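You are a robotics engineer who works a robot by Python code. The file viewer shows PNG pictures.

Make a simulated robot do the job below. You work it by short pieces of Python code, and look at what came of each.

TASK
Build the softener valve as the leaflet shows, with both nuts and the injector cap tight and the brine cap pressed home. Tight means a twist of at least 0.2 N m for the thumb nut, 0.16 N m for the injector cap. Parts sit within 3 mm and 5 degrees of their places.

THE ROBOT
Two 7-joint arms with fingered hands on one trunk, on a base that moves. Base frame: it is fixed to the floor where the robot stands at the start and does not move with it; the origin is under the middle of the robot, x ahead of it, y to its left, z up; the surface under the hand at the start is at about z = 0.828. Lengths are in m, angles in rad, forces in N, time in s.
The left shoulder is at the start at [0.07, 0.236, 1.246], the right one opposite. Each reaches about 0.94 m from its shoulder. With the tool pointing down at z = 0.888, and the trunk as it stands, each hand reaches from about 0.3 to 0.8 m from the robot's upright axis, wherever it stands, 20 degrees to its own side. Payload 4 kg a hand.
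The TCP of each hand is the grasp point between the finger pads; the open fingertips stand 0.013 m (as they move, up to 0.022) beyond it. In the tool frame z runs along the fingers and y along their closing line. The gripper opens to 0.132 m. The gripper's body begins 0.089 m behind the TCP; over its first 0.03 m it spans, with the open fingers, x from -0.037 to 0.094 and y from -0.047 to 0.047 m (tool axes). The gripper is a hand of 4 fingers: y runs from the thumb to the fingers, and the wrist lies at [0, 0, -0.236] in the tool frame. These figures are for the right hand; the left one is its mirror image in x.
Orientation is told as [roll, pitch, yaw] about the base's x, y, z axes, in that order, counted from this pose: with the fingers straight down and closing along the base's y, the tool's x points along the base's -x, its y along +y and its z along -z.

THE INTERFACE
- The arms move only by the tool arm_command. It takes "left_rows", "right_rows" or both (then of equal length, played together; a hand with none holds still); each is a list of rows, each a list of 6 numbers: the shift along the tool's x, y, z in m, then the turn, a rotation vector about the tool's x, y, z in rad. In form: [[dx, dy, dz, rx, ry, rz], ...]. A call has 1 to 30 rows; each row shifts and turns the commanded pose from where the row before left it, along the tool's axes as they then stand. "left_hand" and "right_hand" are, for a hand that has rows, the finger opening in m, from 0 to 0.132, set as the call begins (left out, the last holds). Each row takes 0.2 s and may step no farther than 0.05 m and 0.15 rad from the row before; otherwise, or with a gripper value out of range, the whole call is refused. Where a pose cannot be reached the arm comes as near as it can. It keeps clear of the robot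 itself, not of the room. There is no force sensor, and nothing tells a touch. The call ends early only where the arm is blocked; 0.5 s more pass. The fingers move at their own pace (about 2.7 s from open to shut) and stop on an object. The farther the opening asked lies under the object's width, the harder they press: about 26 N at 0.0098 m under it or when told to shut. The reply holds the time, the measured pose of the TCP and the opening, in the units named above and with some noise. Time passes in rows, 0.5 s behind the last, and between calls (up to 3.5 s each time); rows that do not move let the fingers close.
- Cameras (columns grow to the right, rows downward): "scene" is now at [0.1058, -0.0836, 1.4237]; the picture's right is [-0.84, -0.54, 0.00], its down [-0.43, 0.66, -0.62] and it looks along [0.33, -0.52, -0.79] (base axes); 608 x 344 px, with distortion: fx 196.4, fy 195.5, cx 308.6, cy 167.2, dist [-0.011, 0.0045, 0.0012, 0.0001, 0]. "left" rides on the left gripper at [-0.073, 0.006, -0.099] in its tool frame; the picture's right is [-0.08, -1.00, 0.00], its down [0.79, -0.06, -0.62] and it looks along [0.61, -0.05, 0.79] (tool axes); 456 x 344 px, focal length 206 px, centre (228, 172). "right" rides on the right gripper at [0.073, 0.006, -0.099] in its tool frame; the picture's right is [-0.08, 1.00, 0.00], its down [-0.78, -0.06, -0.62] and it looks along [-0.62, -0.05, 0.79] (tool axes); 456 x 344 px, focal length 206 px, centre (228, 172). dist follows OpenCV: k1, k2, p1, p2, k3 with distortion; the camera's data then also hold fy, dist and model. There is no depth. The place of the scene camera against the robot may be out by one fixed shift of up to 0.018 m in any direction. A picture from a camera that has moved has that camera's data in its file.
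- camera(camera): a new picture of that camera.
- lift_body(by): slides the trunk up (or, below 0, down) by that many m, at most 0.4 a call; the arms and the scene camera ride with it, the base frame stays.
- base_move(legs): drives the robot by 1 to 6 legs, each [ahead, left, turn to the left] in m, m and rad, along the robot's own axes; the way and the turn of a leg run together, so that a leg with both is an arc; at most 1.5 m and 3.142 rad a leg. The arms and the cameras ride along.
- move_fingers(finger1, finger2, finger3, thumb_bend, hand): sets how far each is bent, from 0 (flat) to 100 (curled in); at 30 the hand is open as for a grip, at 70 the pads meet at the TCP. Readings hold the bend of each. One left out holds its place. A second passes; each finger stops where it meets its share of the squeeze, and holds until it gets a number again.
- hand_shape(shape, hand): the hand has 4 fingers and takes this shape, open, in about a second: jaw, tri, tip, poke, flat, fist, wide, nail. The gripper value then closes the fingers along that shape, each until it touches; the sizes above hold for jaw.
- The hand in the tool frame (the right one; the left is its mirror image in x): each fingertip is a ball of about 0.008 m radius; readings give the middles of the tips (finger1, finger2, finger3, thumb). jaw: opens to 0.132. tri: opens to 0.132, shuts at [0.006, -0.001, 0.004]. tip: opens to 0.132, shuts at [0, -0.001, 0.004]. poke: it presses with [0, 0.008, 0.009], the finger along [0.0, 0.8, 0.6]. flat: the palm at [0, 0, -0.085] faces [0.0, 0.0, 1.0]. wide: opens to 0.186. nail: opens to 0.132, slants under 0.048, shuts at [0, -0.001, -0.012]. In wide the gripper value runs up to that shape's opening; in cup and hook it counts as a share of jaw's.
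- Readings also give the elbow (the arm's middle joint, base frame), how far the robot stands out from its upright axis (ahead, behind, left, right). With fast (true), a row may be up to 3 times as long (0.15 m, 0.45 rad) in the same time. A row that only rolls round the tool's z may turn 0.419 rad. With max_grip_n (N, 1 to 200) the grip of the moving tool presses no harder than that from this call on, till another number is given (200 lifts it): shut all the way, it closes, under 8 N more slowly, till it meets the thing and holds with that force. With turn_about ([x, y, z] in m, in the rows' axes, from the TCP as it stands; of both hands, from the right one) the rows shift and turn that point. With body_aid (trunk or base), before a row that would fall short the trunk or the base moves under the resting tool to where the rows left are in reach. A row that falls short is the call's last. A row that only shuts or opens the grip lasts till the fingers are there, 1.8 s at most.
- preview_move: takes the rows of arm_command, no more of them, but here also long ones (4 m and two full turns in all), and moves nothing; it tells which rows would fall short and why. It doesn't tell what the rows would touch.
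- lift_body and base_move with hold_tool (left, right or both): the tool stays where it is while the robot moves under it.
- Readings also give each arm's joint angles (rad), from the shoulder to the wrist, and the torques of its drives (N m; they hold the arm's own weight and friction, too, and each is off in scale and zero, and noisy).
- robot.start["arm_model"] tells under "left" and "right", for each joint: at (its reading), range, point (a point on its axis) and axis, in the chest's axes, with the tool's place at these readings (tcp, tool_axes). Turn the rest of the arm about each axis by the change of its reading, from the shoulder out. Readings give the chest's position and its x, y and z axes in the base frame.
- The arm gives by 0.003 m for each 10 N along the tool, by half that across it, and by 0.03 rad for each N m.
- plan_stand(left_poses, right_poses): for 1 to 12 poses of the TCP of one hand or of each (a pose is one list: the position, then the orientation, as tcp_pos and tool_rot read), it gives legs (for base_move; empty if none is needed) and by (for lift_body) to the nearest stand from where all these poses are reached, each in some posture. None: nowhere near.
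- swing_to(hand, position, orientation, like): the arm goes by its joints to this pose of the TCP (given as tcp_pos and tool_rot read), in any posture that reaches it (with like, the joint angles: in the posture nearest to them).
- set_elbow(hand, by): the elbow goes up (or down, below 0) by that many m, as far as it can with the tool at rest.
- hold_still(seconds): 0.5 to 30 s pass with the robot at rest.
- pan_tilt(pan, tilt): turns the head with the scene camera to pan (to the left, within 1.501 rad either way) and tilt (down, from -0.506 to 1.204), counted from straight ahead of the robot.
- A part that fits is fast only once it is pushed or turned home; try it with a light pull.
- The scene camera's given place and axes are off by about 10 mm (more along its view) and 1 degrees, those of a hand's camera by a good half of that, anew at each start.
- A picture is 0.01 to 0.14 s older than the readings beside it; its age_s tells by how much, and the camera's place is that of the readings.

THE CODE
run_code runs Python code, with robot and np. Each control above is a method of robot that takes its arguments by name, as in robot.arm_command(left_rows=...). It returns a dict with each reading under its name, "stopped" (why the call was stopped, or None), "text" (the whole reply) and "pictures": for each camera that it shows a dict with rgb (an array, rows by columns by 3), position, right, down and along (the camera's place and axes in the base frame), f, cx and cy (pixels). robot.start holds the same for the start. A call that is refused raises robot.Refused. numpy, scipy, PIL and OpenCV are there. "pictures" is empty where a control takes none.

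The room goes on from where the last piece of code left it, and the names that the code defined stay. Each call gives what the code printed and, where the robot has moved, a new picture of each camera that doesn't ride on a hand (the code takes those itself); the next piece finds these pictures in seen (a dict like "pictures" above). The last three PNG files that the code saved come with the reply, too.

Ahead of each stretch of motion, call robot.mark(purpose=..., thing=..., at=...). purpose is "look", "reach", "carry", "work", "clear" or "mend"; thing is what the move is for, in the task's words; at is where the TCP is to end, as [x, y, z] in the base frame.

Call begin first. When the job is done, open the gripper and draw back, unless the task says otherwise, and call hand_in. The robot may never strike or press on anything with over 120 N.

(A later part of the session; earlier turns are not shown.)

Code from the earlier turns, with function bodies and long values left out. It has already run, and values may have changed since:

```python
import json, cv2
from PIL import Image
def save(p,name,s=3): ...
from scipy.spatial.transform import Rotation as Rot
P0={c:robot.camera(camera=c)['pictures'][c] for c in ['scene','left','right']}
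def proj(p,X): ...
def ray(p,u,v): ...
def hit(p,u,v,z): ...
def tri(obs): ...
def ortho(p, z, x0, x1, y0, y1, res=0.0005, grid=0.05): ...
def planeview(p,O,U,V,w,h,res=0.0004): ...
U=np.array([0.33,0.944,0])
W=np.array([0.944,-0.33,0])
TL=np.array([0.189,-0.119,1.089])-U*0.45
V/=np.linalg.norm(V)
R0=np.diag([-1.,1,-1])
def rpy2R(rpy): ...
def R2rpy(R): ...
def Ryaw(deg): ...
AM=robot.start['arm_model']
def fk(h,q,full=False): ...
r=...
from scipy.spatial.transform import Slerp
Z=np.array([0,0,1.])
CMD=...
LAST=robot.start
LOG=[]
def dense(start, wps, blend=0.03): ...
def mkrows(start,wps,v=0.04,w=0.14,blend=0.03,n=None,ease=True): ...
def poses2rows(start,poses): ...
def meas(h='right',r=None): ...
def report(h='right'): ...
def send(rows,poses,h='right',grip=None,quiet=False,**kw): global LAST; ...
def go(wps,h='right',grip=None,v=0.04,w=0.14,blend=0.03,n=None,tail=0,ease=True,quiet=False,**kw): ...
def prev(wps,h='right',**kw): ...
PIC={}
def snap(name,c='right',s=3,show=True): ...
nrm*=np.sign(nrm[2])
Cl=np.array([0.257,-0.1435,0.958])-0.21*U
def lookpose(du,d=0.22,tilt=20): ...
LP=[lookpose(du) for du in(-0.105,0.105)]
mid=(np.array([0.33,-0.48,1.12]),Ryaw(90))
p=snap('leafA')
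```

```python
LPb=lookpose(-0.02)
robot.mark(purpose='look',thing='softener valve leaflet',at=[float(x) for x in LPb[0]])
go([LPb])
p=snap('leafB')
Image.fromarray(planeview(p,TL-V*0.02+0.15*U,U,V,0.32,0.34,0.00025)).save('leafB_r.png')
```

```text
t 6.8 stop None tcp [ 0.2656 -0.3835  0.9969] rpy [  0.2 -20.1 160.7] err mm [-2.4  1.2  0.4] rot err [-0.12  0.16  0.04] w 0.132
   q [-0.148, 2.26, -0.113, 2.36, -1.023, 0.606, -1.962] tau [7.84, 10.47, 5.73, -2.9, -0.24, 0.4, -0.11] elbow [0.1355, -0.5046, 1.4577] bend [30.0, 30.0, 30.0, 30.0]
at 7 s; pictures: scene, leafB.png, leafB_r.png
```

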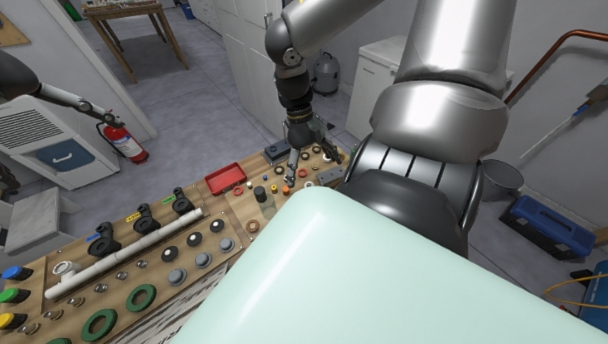

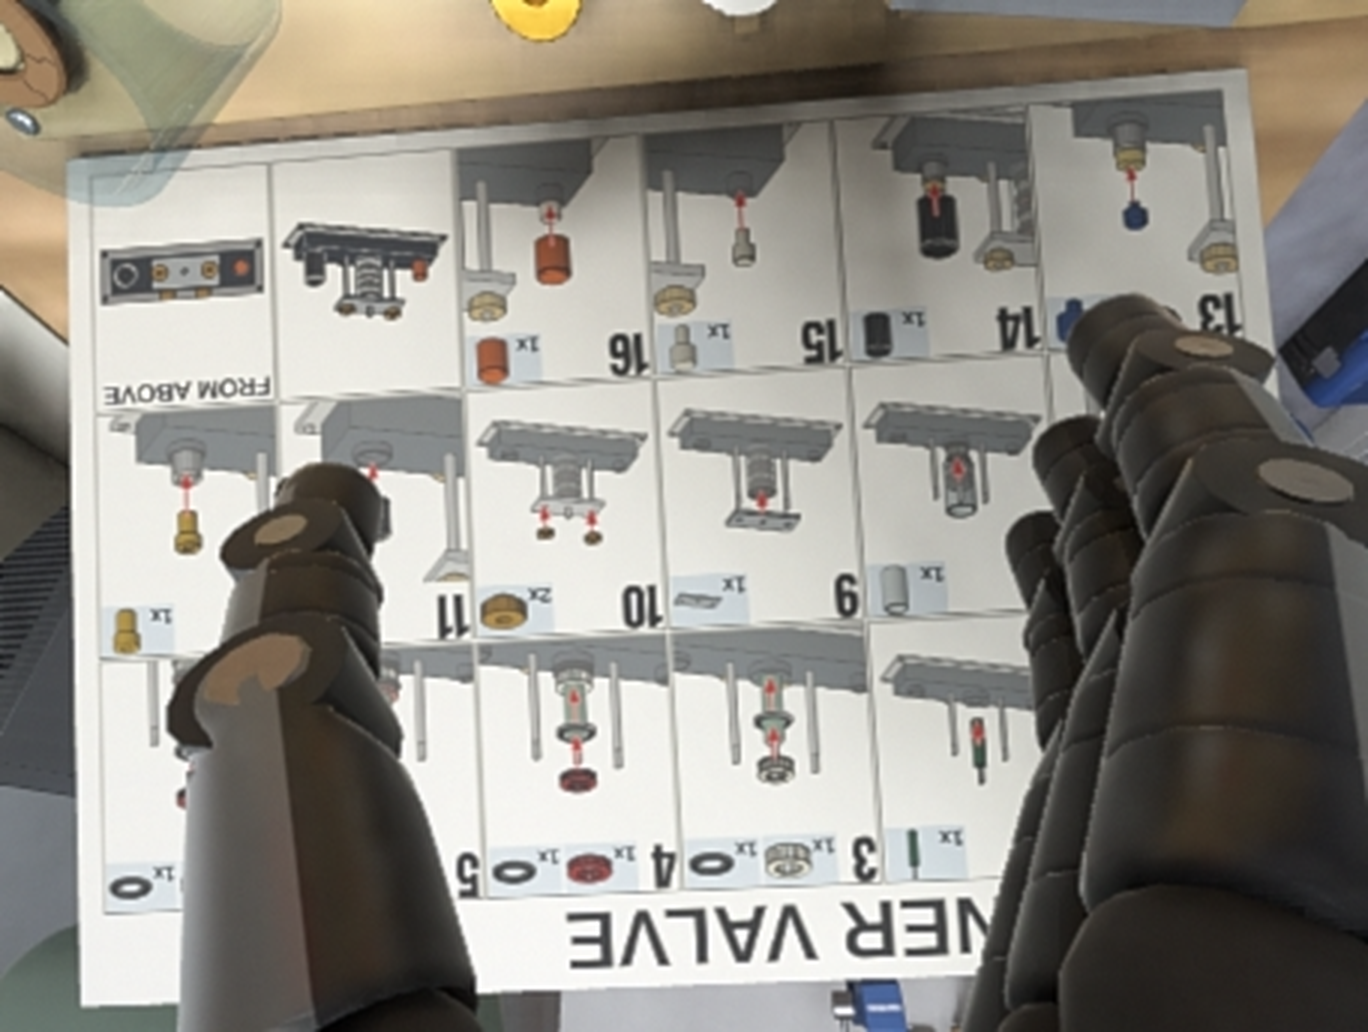

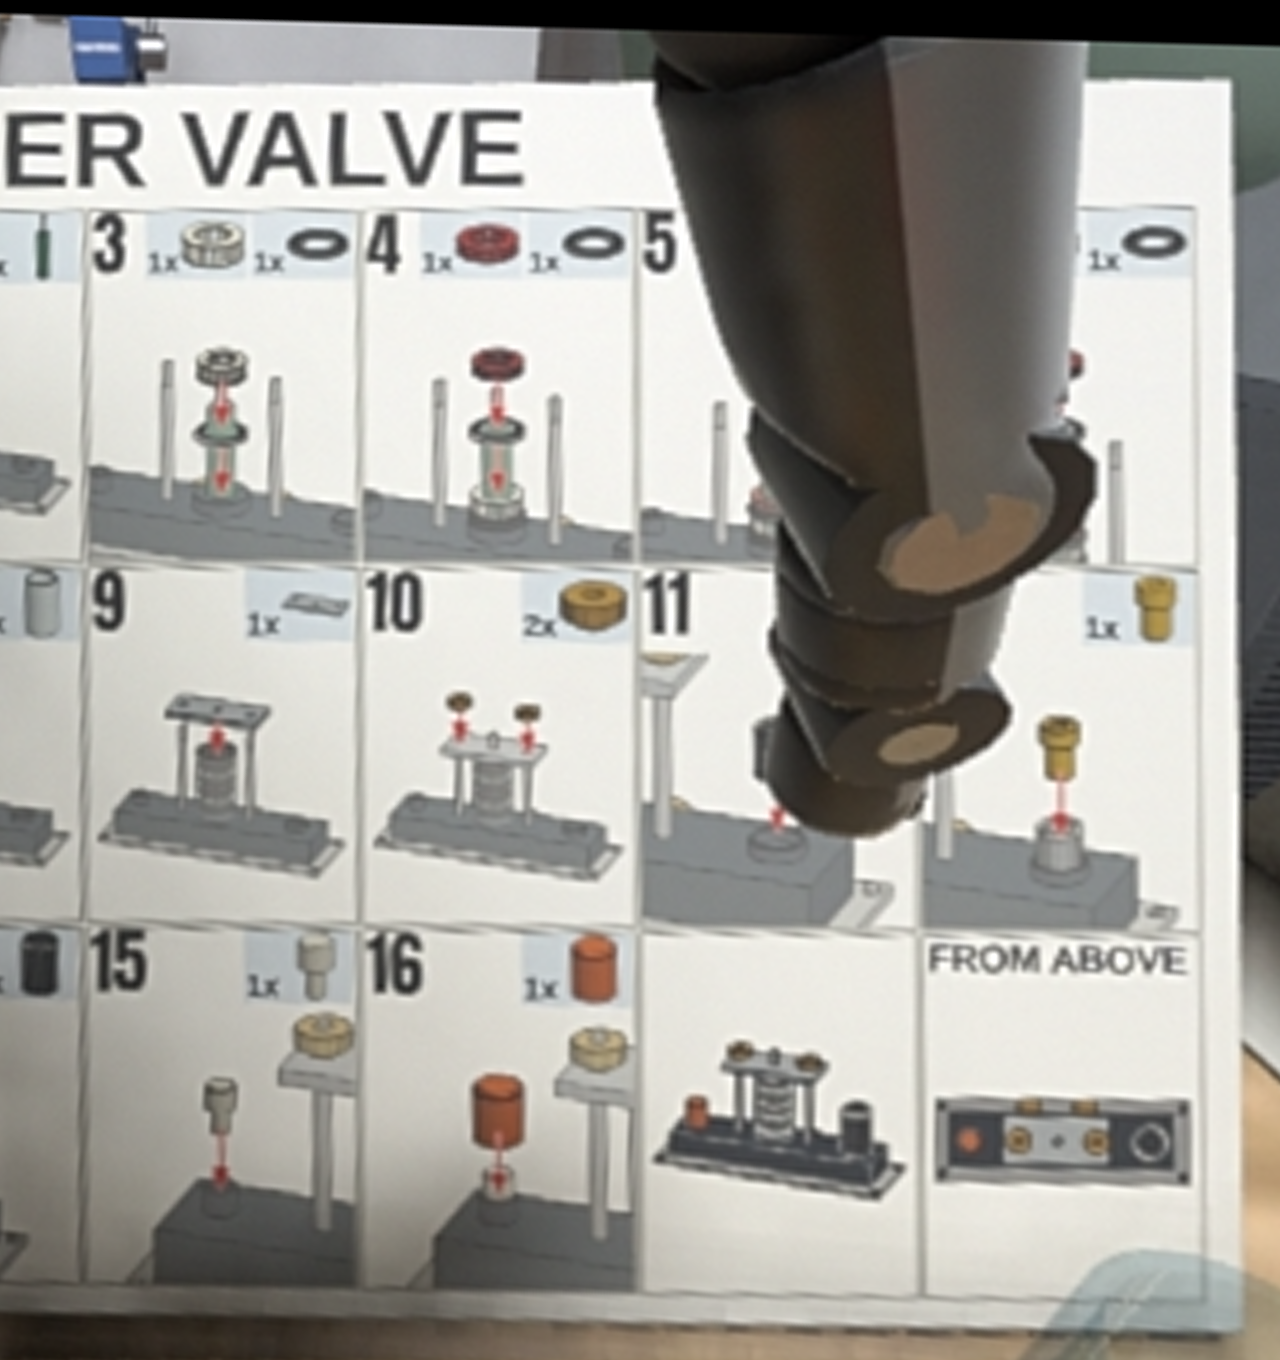

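```python
PIC['r0']=dict(P0['right']);PIC['r0']['tcp']=meas('right',robot.start)
PIC['l0']=dict(P0['left']);PIC['l0']['tcp']=meas('left',robot.start)
PIC['s0']=P0['scene']
def crop(p,u0,v0,u1,v1,s=8,name=None,marks=(),curves=(),tick=10,gam=1.0):
    # pixel centres at integer coords
    us=u0+np.arange(int((u1-u0)*s))/s; vs=v0+np.arange(int((v1-v0)*s))/s
    UU,VV=np.meshgrid(us,vs)
    src=p['rgb'] if gam==1 else (255*(p['rgb']/255.)**gam).astype(np.uint8)
    im=np.ascontiguousarray(cv2.remap(src,UU.astype(np.float32),VV.astype(np.float32),cv2.INTER_CUBIC))
    for u in range(int(np.ceil(u0/tick)*tick),int(u1),tick):
        c=int((u-u0)*s);cv2.line(im,(c,0),(c,8),(255,0,255),1);cv2.putText(im,str(u),(c-12,20),0,0.4,(255,0,255),1)
    for v in range(int(np.ceil(v0/tick)*tick),int(v1),tick):
        c=int((v-v0)*s);cv2.line(im,(0,c),(8,c),(255,0,255),1);cv2.putText(im,str(v),(10,c+4),0,0.4,(255,0,255),1)
    for m in marks: cv2.drawMarker(im,(int(round((m[0]-u0)*s)),int(round((m[1]-v0)*s))),(255,0,0),cv2.MARKER_CROSS,9,1)
    cols=[(255,0,0),(0,255,0),(0,255,255),(255,255,0),(255,0,255)]
    for i,cv in enumerate(curves):
        for q in (np.asarray(cv)-[u0,v0])*s:
            if np.all(np.abs(q)<1e4): cv2.circle(im,(int(round(q[0])),int(round(q[1]))),1,cols[i%5],-1)
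    if name: Image.fromarray(im).save(name+'.png')
    return im
crop(PIC['r0'],135,0,285,165,8,'c1');crop(PIC['r0'],250,0,400,150,8,'c2');crop(PIC['l0'],255,70,456,245,7,'c3')
```

```text
at 7 s; pictures: c1.png, c2.png, c3.png
```

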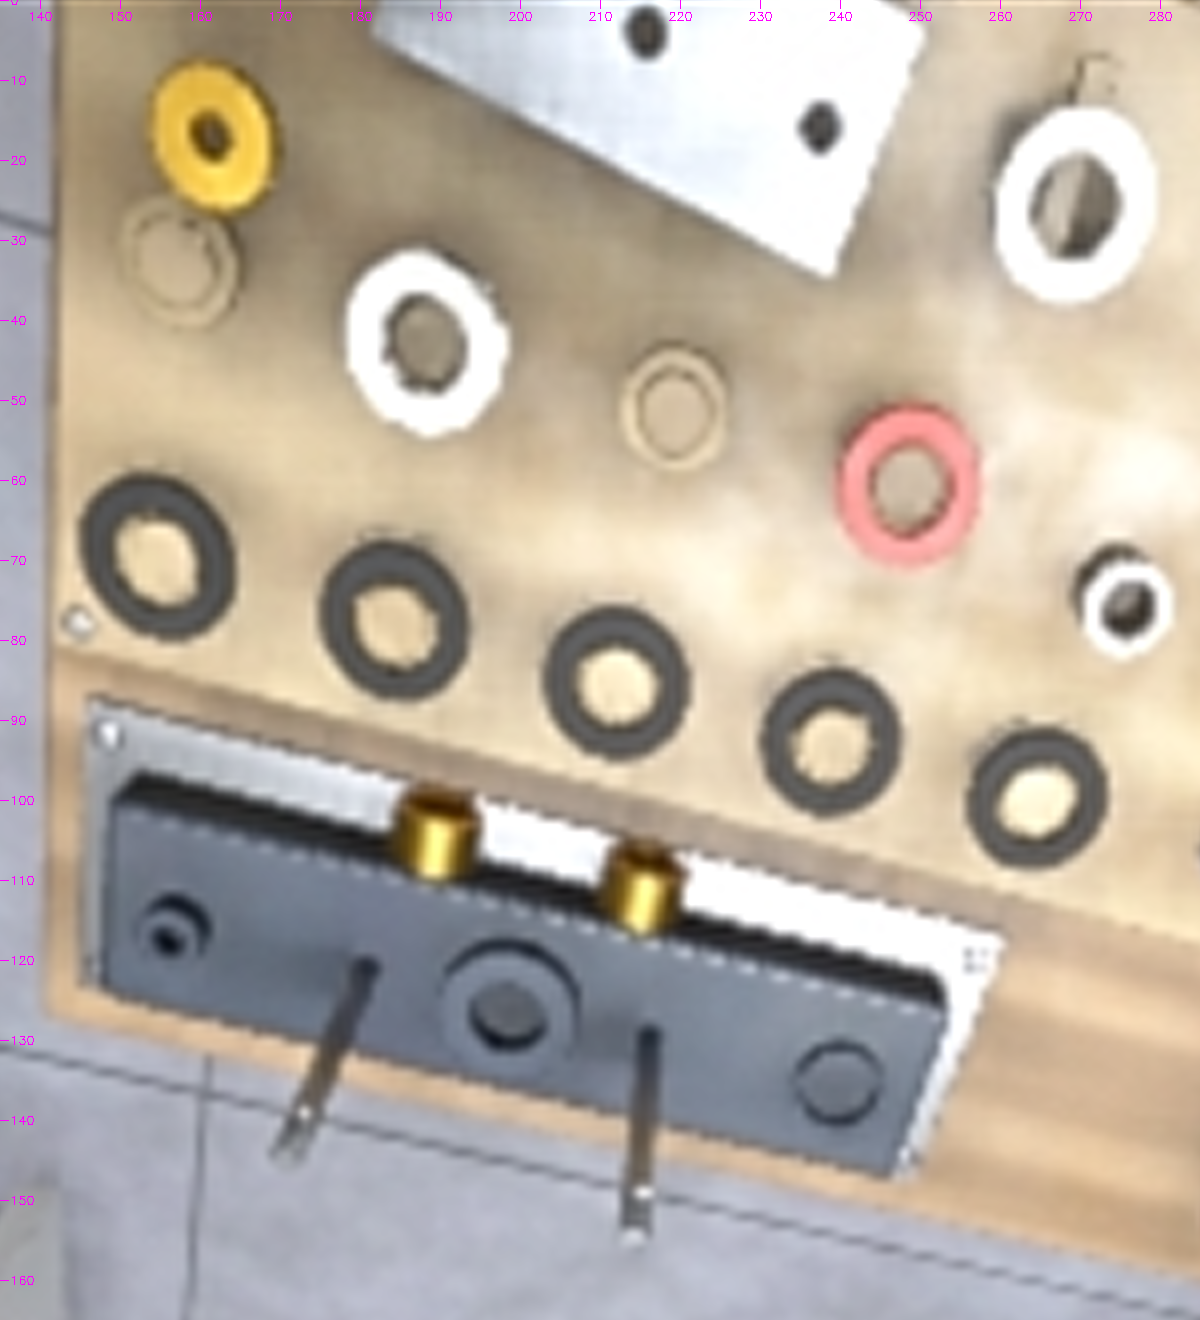

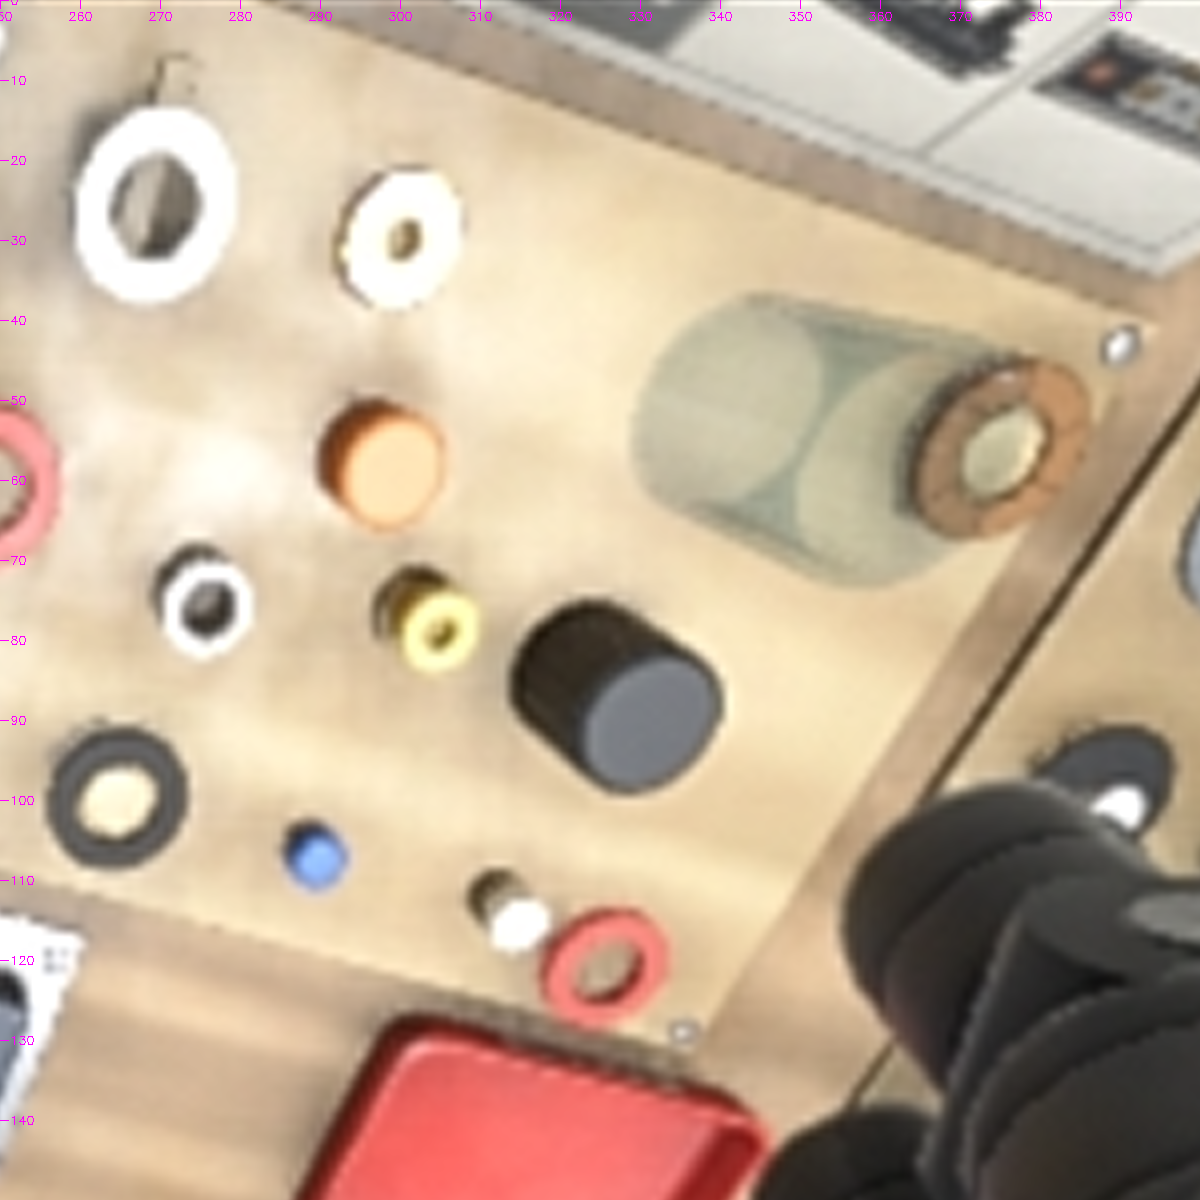

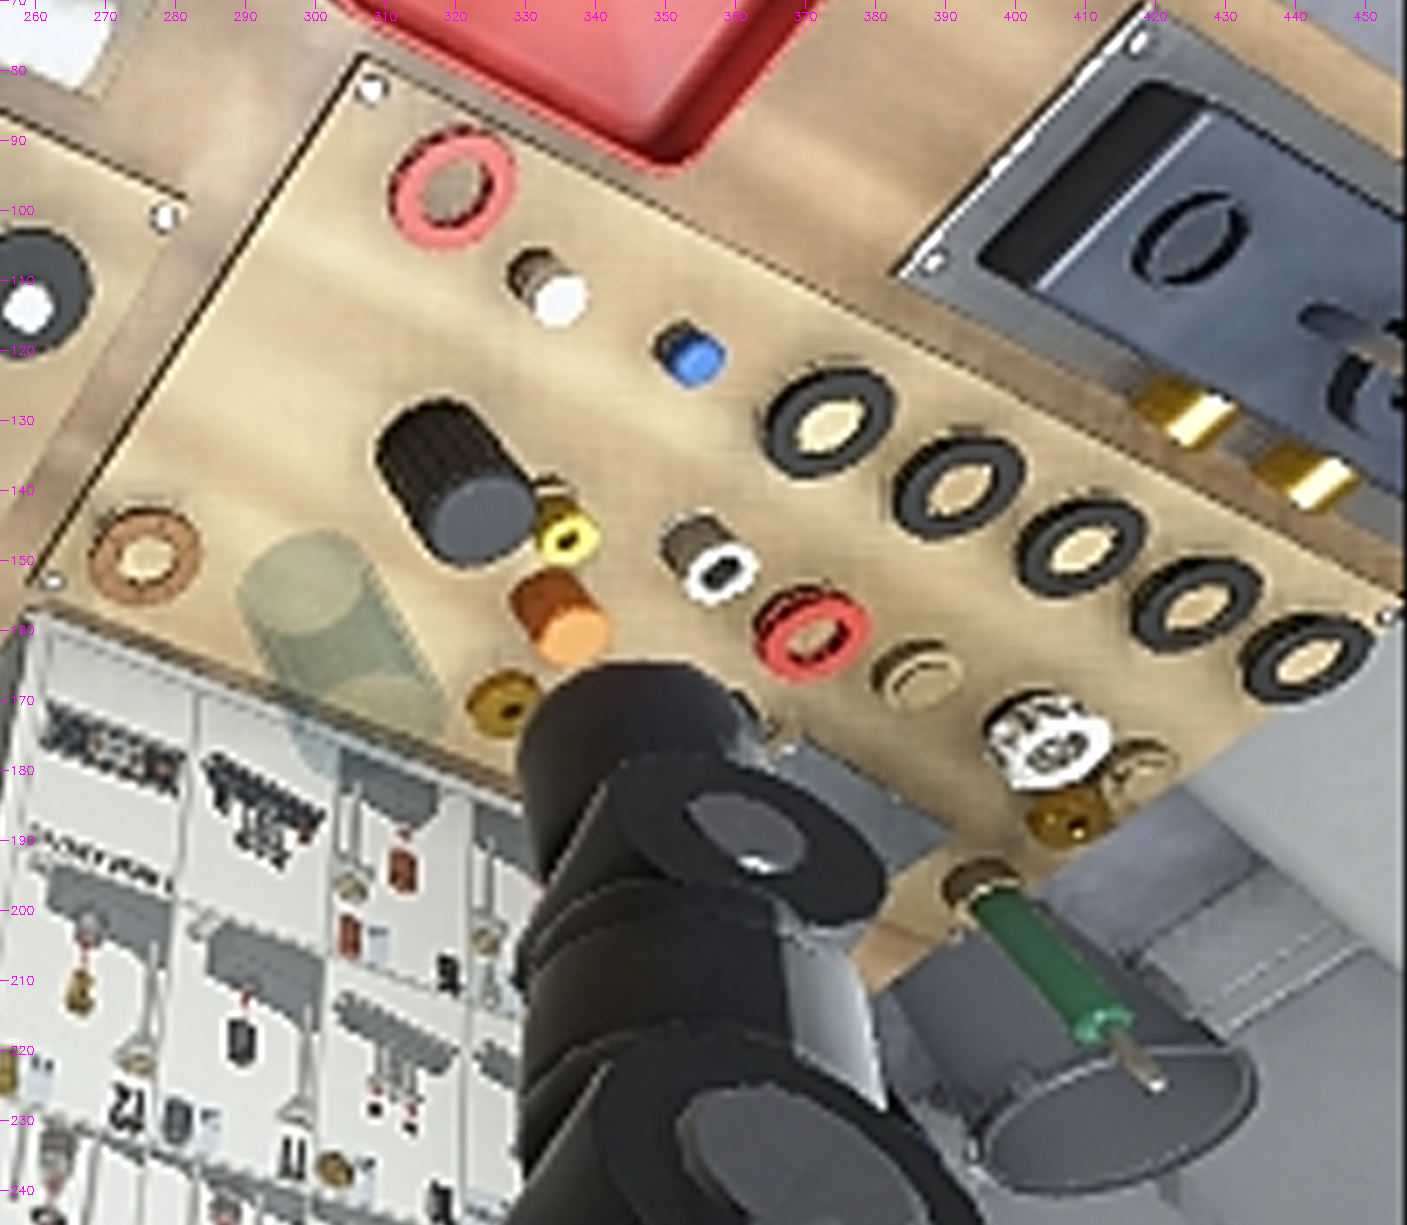

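```python
l0=PIC['l0'];r0=PIC['r0'];A=PIC['leafA'];B=PIC['leafB']
M={'screw1':[(l0,308,82.6),(r0,335.3,128.9)],
'screw2':[(l0,262.5,153),(r0,390,43)],
'screw3':[(l0,453,158),(r0,144.7,77.7)],
'plate1':[(l0,388.3,107.2),(r0,257,120)],
'seal1':[(l0,441.7,163.8),(r0,154.6,69.6)],
'seal2':[(l0,425.5,156.2),(r0,184.4,77.6)],
'seal3':[(l0,409.2,148.1),(r0,212,85.4)],
'seal4':[(l0,391.8,139.4),(r0,238.8,92.8)],
'seal5':[(l0,373.2,130.3),(r0,264.6,99.8)],
'redA':[(l0,371,160.8),(r0,248.6,60.7)],
'redB':[(l0,319.5,97),(r0,325.8,121)],
'whiteA':[(l0,405.8,176.6),(r0,188.4,42.8)],
'screen':[(l0,357.8,151.2),(r0,275.8,76)],
'throat':[(l0,336,146.8),(r0,304.9,78.8)],
'nozzle':[(l0,354.5,121.5),(r0,289.6,107.4)],
'stem':[(l0,334.9,112.8),(r0,314.9,115.6)],
'orange':[(l0,337.4,161),(r0,298.7,58.9)],
'black':[(l0,323.6,143.9),(r0,331.5,90.5)],
'nutA':[(l0,408.4,187.2),(r0,161.6,17)],
'nutB':[(l0,327.4,171.1),(r0,300.4,29.8)],
'port':[(l0,425.3,104.3),(r0,239.8,135.6)],
'brown':[(l0,275.7,149.4),(r0,375.1,56)],
}
EST={}
for k,o in M.items(): X,e=tri(o);EST[k]=X;print(k,X,e)
b=hit(l0,394.5,196,0.836);print('piston base',b)
for u,v in[(412.5,216),(420,225)]:
    d=ray(l0,u,v);t=((b-l0['position'])[:2]@d[:2])/(d[:2]@d[:2]);print(l0['position']+t*d)
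print(tri([(l0,412.5,216),(A,435,8)]))
for nm,u,v,z in[('bore',198.6,126.8,0.868),('stud1',180.7,121,0.862),('stud2',216.2,129.6,0.862),('brine',156.3,117,0.868)]:
    EST[nm]=hit(r0,u,v,z);print(nm,EST[nm])
for nm,u,v in[('stud1',170.8,144.2),('stud2',214.2,154.5)]:
    d=ray(r0,u,v);t=((EST[nm]-r0['position'])[:2]@d[:2])/(d[:2]@d[:2]);print(r0['position']+t*d)
crop(A,340,0,456,60,10,'c1');crop(A,40,0,240,60,6,'c2')
```

```text
screw1 [ 0.5255 -0.2371  0.8321] [array([ 0.6, -0.6]), array([ 0.5, -0.5])]
screw2 [ 0.3461 -0.1736  0.8316] [array([ 0.4, -0.4]), array([ 0.8, -0.7])]
screw3 [ 0.3704 -0.6745  0.8353] [array([ 0.3, -0.1]), array([ 0.1, -0.2])]
plate1 [ 0.4872 -0.4336  0.8307] [array([ 0.5, -0.3]), array([ 0.2, -0.4])]
seal1 [ 0.3555 -0.6461  0.844 ] [array([-0., -0.]), array([-0.,  0.])]
seal2 [ 0.3751 -0.5882  0.8439] [array([ 0.1, -0.1]), array([ 0.1, -0.1])]
seal3 [ 0.3951 -0.5323  0.8436] [array([ 0.3, -0.1]), array([ 0.1, -0.2])]
seal4 [ 0.4152 -0.4756  0.8432] [array([ 0.3, -0.2]), array([ 0.2, -0.3])]
seal5 [ 0.435  -0.4186  0.843 ] [array([ 0.3, -0.2]), array([ 0.2, -0.3])]
redA [ 0.3531 -0.4534  0.8474] [array([ 0.3, -0.2]), array([ 0.2, -0.3])]
redB [ 0.4997 -0.2683  0.8378] [array([ 0.4, -0.4]), array([ 0.3, -0.4])]
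whiteA [ 0.3138 -0.5662  0.8543] [array([-0.1,  0. ]), array([-0.1,  0.2])]
screen [ 0.3837 -0.3992  0.8559] [array([ 0.3, -0.2]), array([ 0.3, -0.3])]
throat [ 0.3931 -0.3398  0.8579] [array([ 0.4, -0.3]), array([ 0.4, -0.4])]
nozzle [ 0.455  -0.3619  0.8475] [array([ 0.4, -0.3]), array([ 0.3, -0.4])]
stem [ 0.475  -0.3047  0.8566] [array([ 0.6, -0.4]), array([ 0.4, -0.5])]
orange [ 0.3549 -0.358   0.8607] [array([ 0.4, -0.3]), array([ 0.4, -0.5])]
black [ 0.4125 -0.2923  0.8837] [array([ 0.3, -0.3]), array([ 0.4, -0.4])]
nutA [ 0.2716 -0.6071  0.8465] [array([ 0.1, -0.1]), array([ 0.1, -0.2])]
nutB [ 0.3096 -0.3561  0.844 ] [array([ 0.4, -0.3]), array([ 0.5, -0.7])]
port [ 0.509  -0.4785  0.8641] [array([ 0.3, -0.1]), array([ 0.1, -0.2])]
brown [ 0.3653 -0.2018  0.8422] [array([ 0.2, -0.3]), array([ 0.4, -0.4])]
piston base [ 0.225  -0.5999  0.836 ]
[ 0.2252 -0.6001  0.9137]
[ 0.2244 -0.5995  0.9433]
(array([ 0.2283, -0.6004,  0.9135]), [array([ 0.8, -0.8]), array([-3.3,  5.8])])
bore [ 0.4772 -0.5726  0.868 ]
stud1 [ 0.4625 -0.6123  0.862 ]
stud2 [ 0.4903 -0.5335  0.862 ]
brine [ 0.4463 -0.6629  0.868 ]
[ 0.4625 -0.6123  0.9664]
[ 0.4905 -0.5327  0.9688]
at 7 s; pictures: c1.png, c2.png
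```

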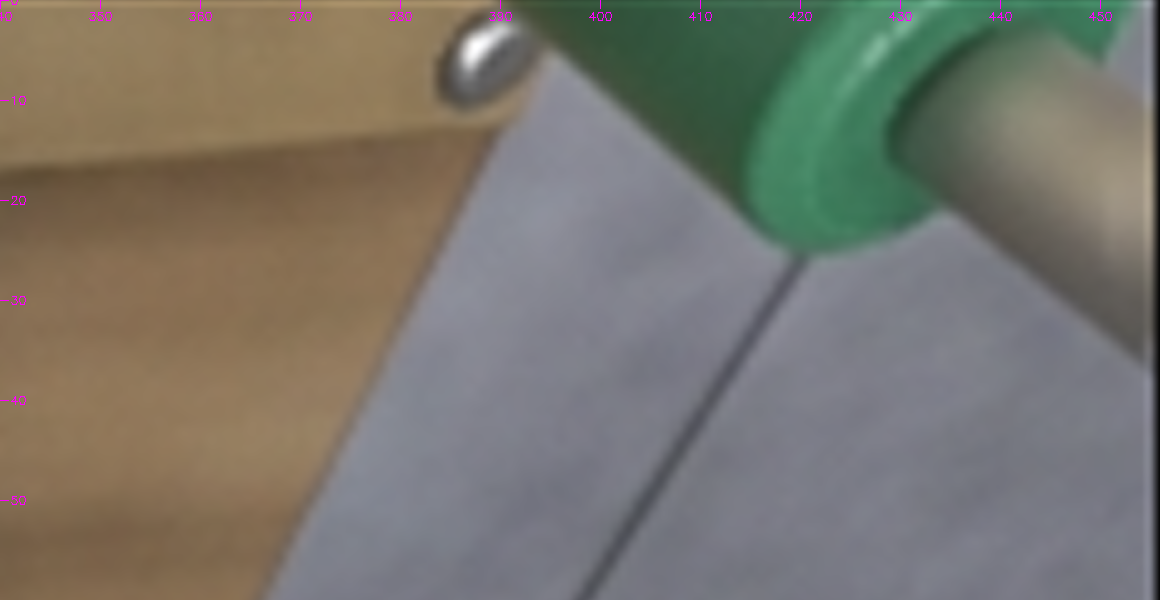

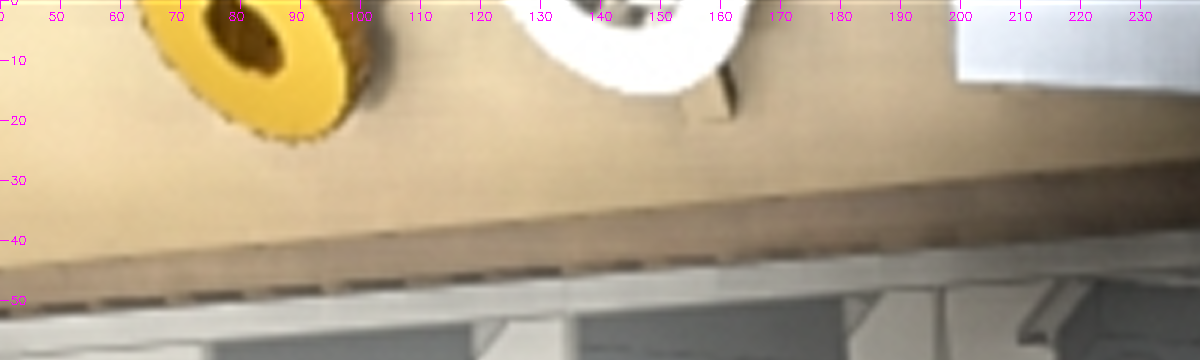

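```python
robot.mark(purpose='reach',thing='piston',at=[0.225,-0.600,0.905])
LAST=robot.hand_shape(shape='tip',hand='right'); print(LAST['right_fingertips'],LAST['right_bend'])
snap('tip0',show=False)
go([(np.array([0.27,-0.50,1.02]),rpy2R(np.radians([0,-8,130]))),(np.array([0.225,-0.600,0.985]),Ryaw(100))],grip=0.045,blend=0.06)
print(LAST['right_fingertips'])
snap('p1');snap('p1l','left')
```

```text
[[0.0234, 0.0994, -0.0103], [-0.0002, 0.0738, 0.0052], [-0.0225, 0.1004, -0.0094], [-0.0003, -0.0765, 0.0035]] [5.0, 30.0, 5.0, 28.0]
t 9.9 stop None tcp [ 0.2227 -0.6002  0.985 ] rpy [ -0.2   0.1 100. ] err mm [-2.3 -0.2  0. ] rot err [-0.07 -0.25 -0.02] w 0.0454
   q [0.49, 2.318, -1.016, 2.115, -0.911, 0.363, -1.616] tau [-0.11, 14.2, 6.81, -3.25, -0.1, -0.06, -0.12] elbow [-0.018, -0.5072, 1.4419] bend [0.0, 59.0, 0.0, 55.0]
[[0.0233, 0.1033, -0.0128], [0.0003, 0.0271, 0.0052], [-0.0223, 0.1029, -0.013], [0.0001, -0.0348, 0.004]]
at 10 s; pictures: scene, p1.png, p1l.png
```

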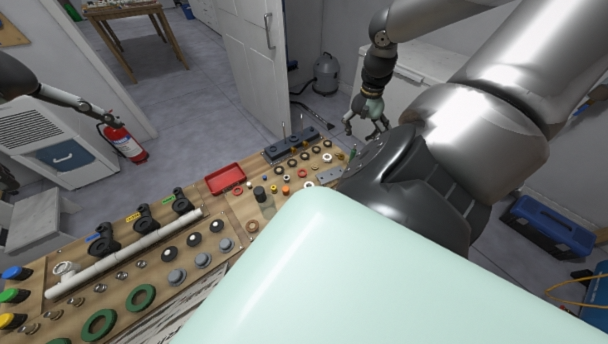

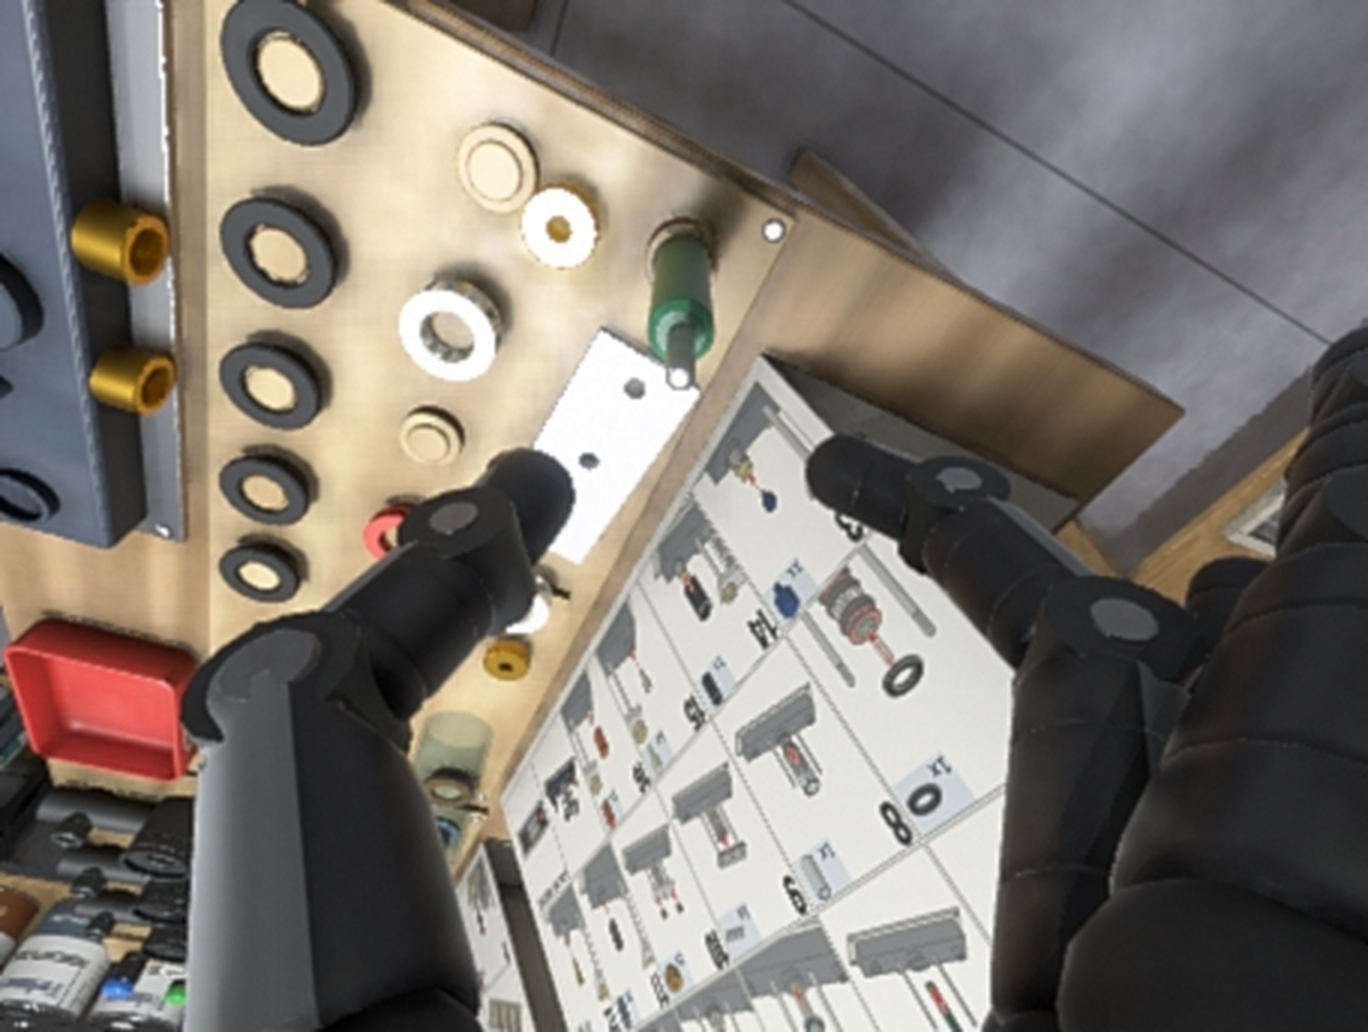

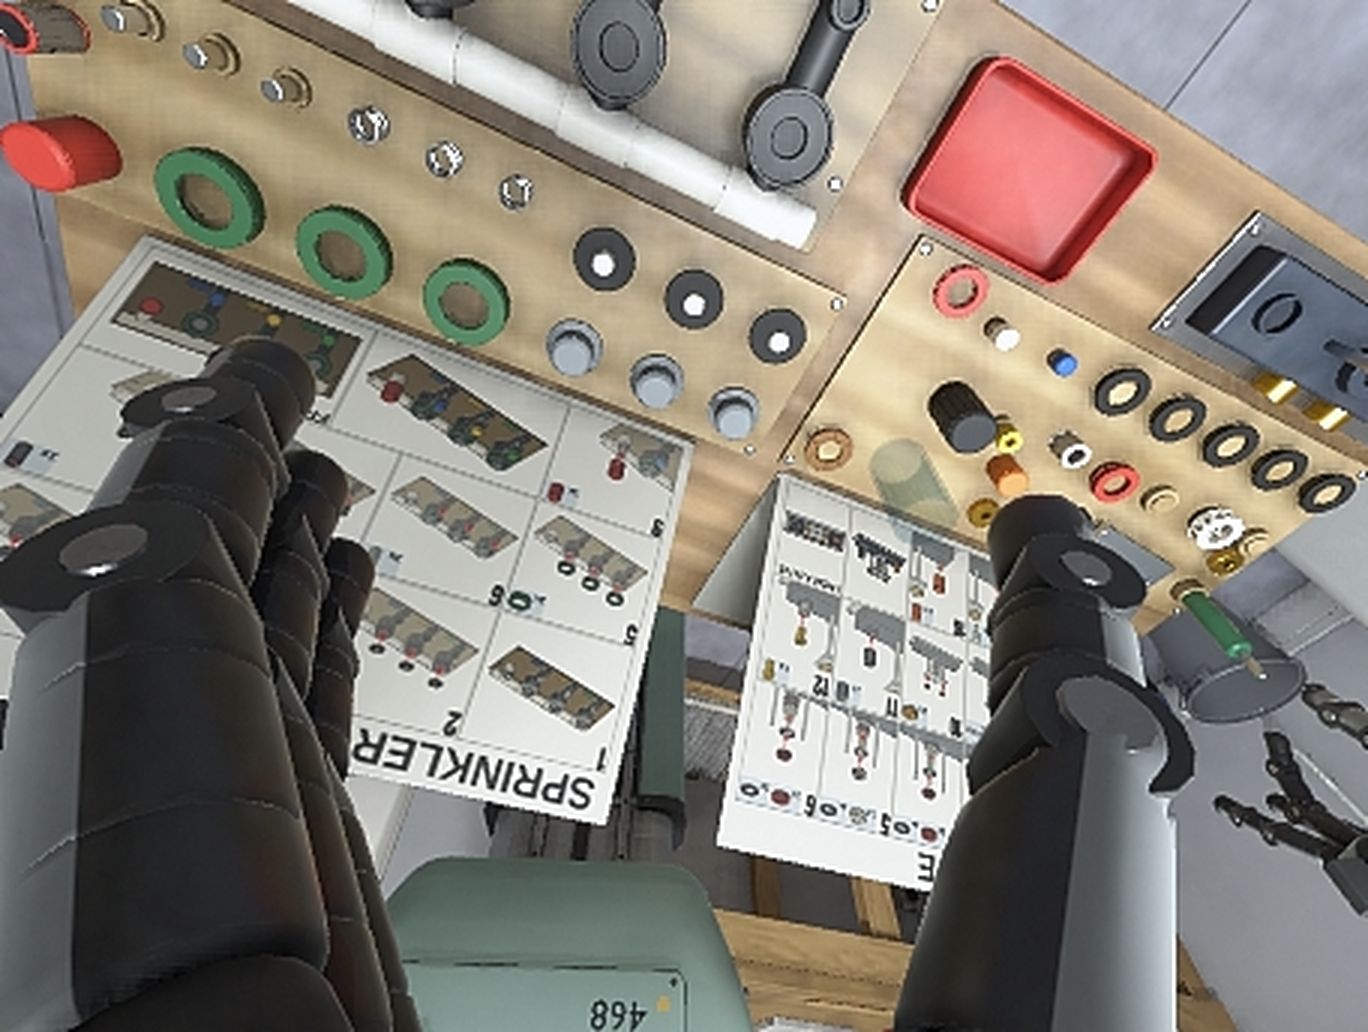

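```python
for i in range(5):
    p=robot.camera(camera='right')['pictures']['right']; print(p['position'],p['right'],p['along'],p['age_s'],p['f'])
p=PIC['p1'];print(p['position'],p['right'],p['along'])
for k in['r0','leafA','leafB','p1']:
    p=PIC[k];t,R=p['tcp'];print(k,R.T@(p['position']-t),R.T@p['right'],R.T@p['down'],R.T@p['along'])
crop(PIC['p1'],120,30,290,190,7,'c1');crop(PIC['p1'],0,0,150,215,6,'c2')
```

```text
[ 0.2297 -0.6731  1.0839] [-0.9952 -0.0978 -0.0049] [-0.0565  0.6139 -0.7874] 0.136 206.4
[ 0.2297 -0.6731  1.0839] [-0.9952 -0.0978 -0.0049] [-0.0565  0.6139 -0.7874] 0.136 206.4
[ 0.2297 -0.6731  1.0839] [-0.9952 -0.0978 -0.0049] [-0.0565  0.6139 -0.7874] 0.136 206.4
[ 0.2297 -0.6731  1.0839] [-0.9952 -0.0978 -0.0049] [-0.0565  0.6139 -0.7874] 0.136 206.4
[ 0.2297 -0.6731  1.0839] [-0.9952 -0.0978 -0.0049] [-0.0565  0.6139 -0.7874] 0.136 206.4
[ 0.2297 -0.6731  1.0839] [-0.9952 -0.0978 -0.0049] [-0.0565  0.6139 -0.7874]
r0 [ 0.0737  0.006  -0.0975] [-0.0783  0.9969  0.    ] [-0.7848 -0.0617 -0.6166] [-0.6147 -0.0483  0.7872]
leafA [ 0.0722  0.0046 -0.0972] [-0.0747  0.9972  0.0004] [-0.7857 -0.0586 -0.6159] [-0.6141 -0.0464  0.7878]
leafB [ 0.0748  0.0051 -0.0988] [-0.0786  0.9969 -0.0009] [-0.7843 -0.0623 -0.6172] [-0.6153 -0.0477  0.7868]
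p1 [ 0.0732  0.0053 -0.0988] [-0.0762  0.9971  0.0008] [-0.7841 -0.0595 -0.6178] [-0.616  -0.0476  0.7864]
at 10 s; pictures: c1.png, c2.png
```

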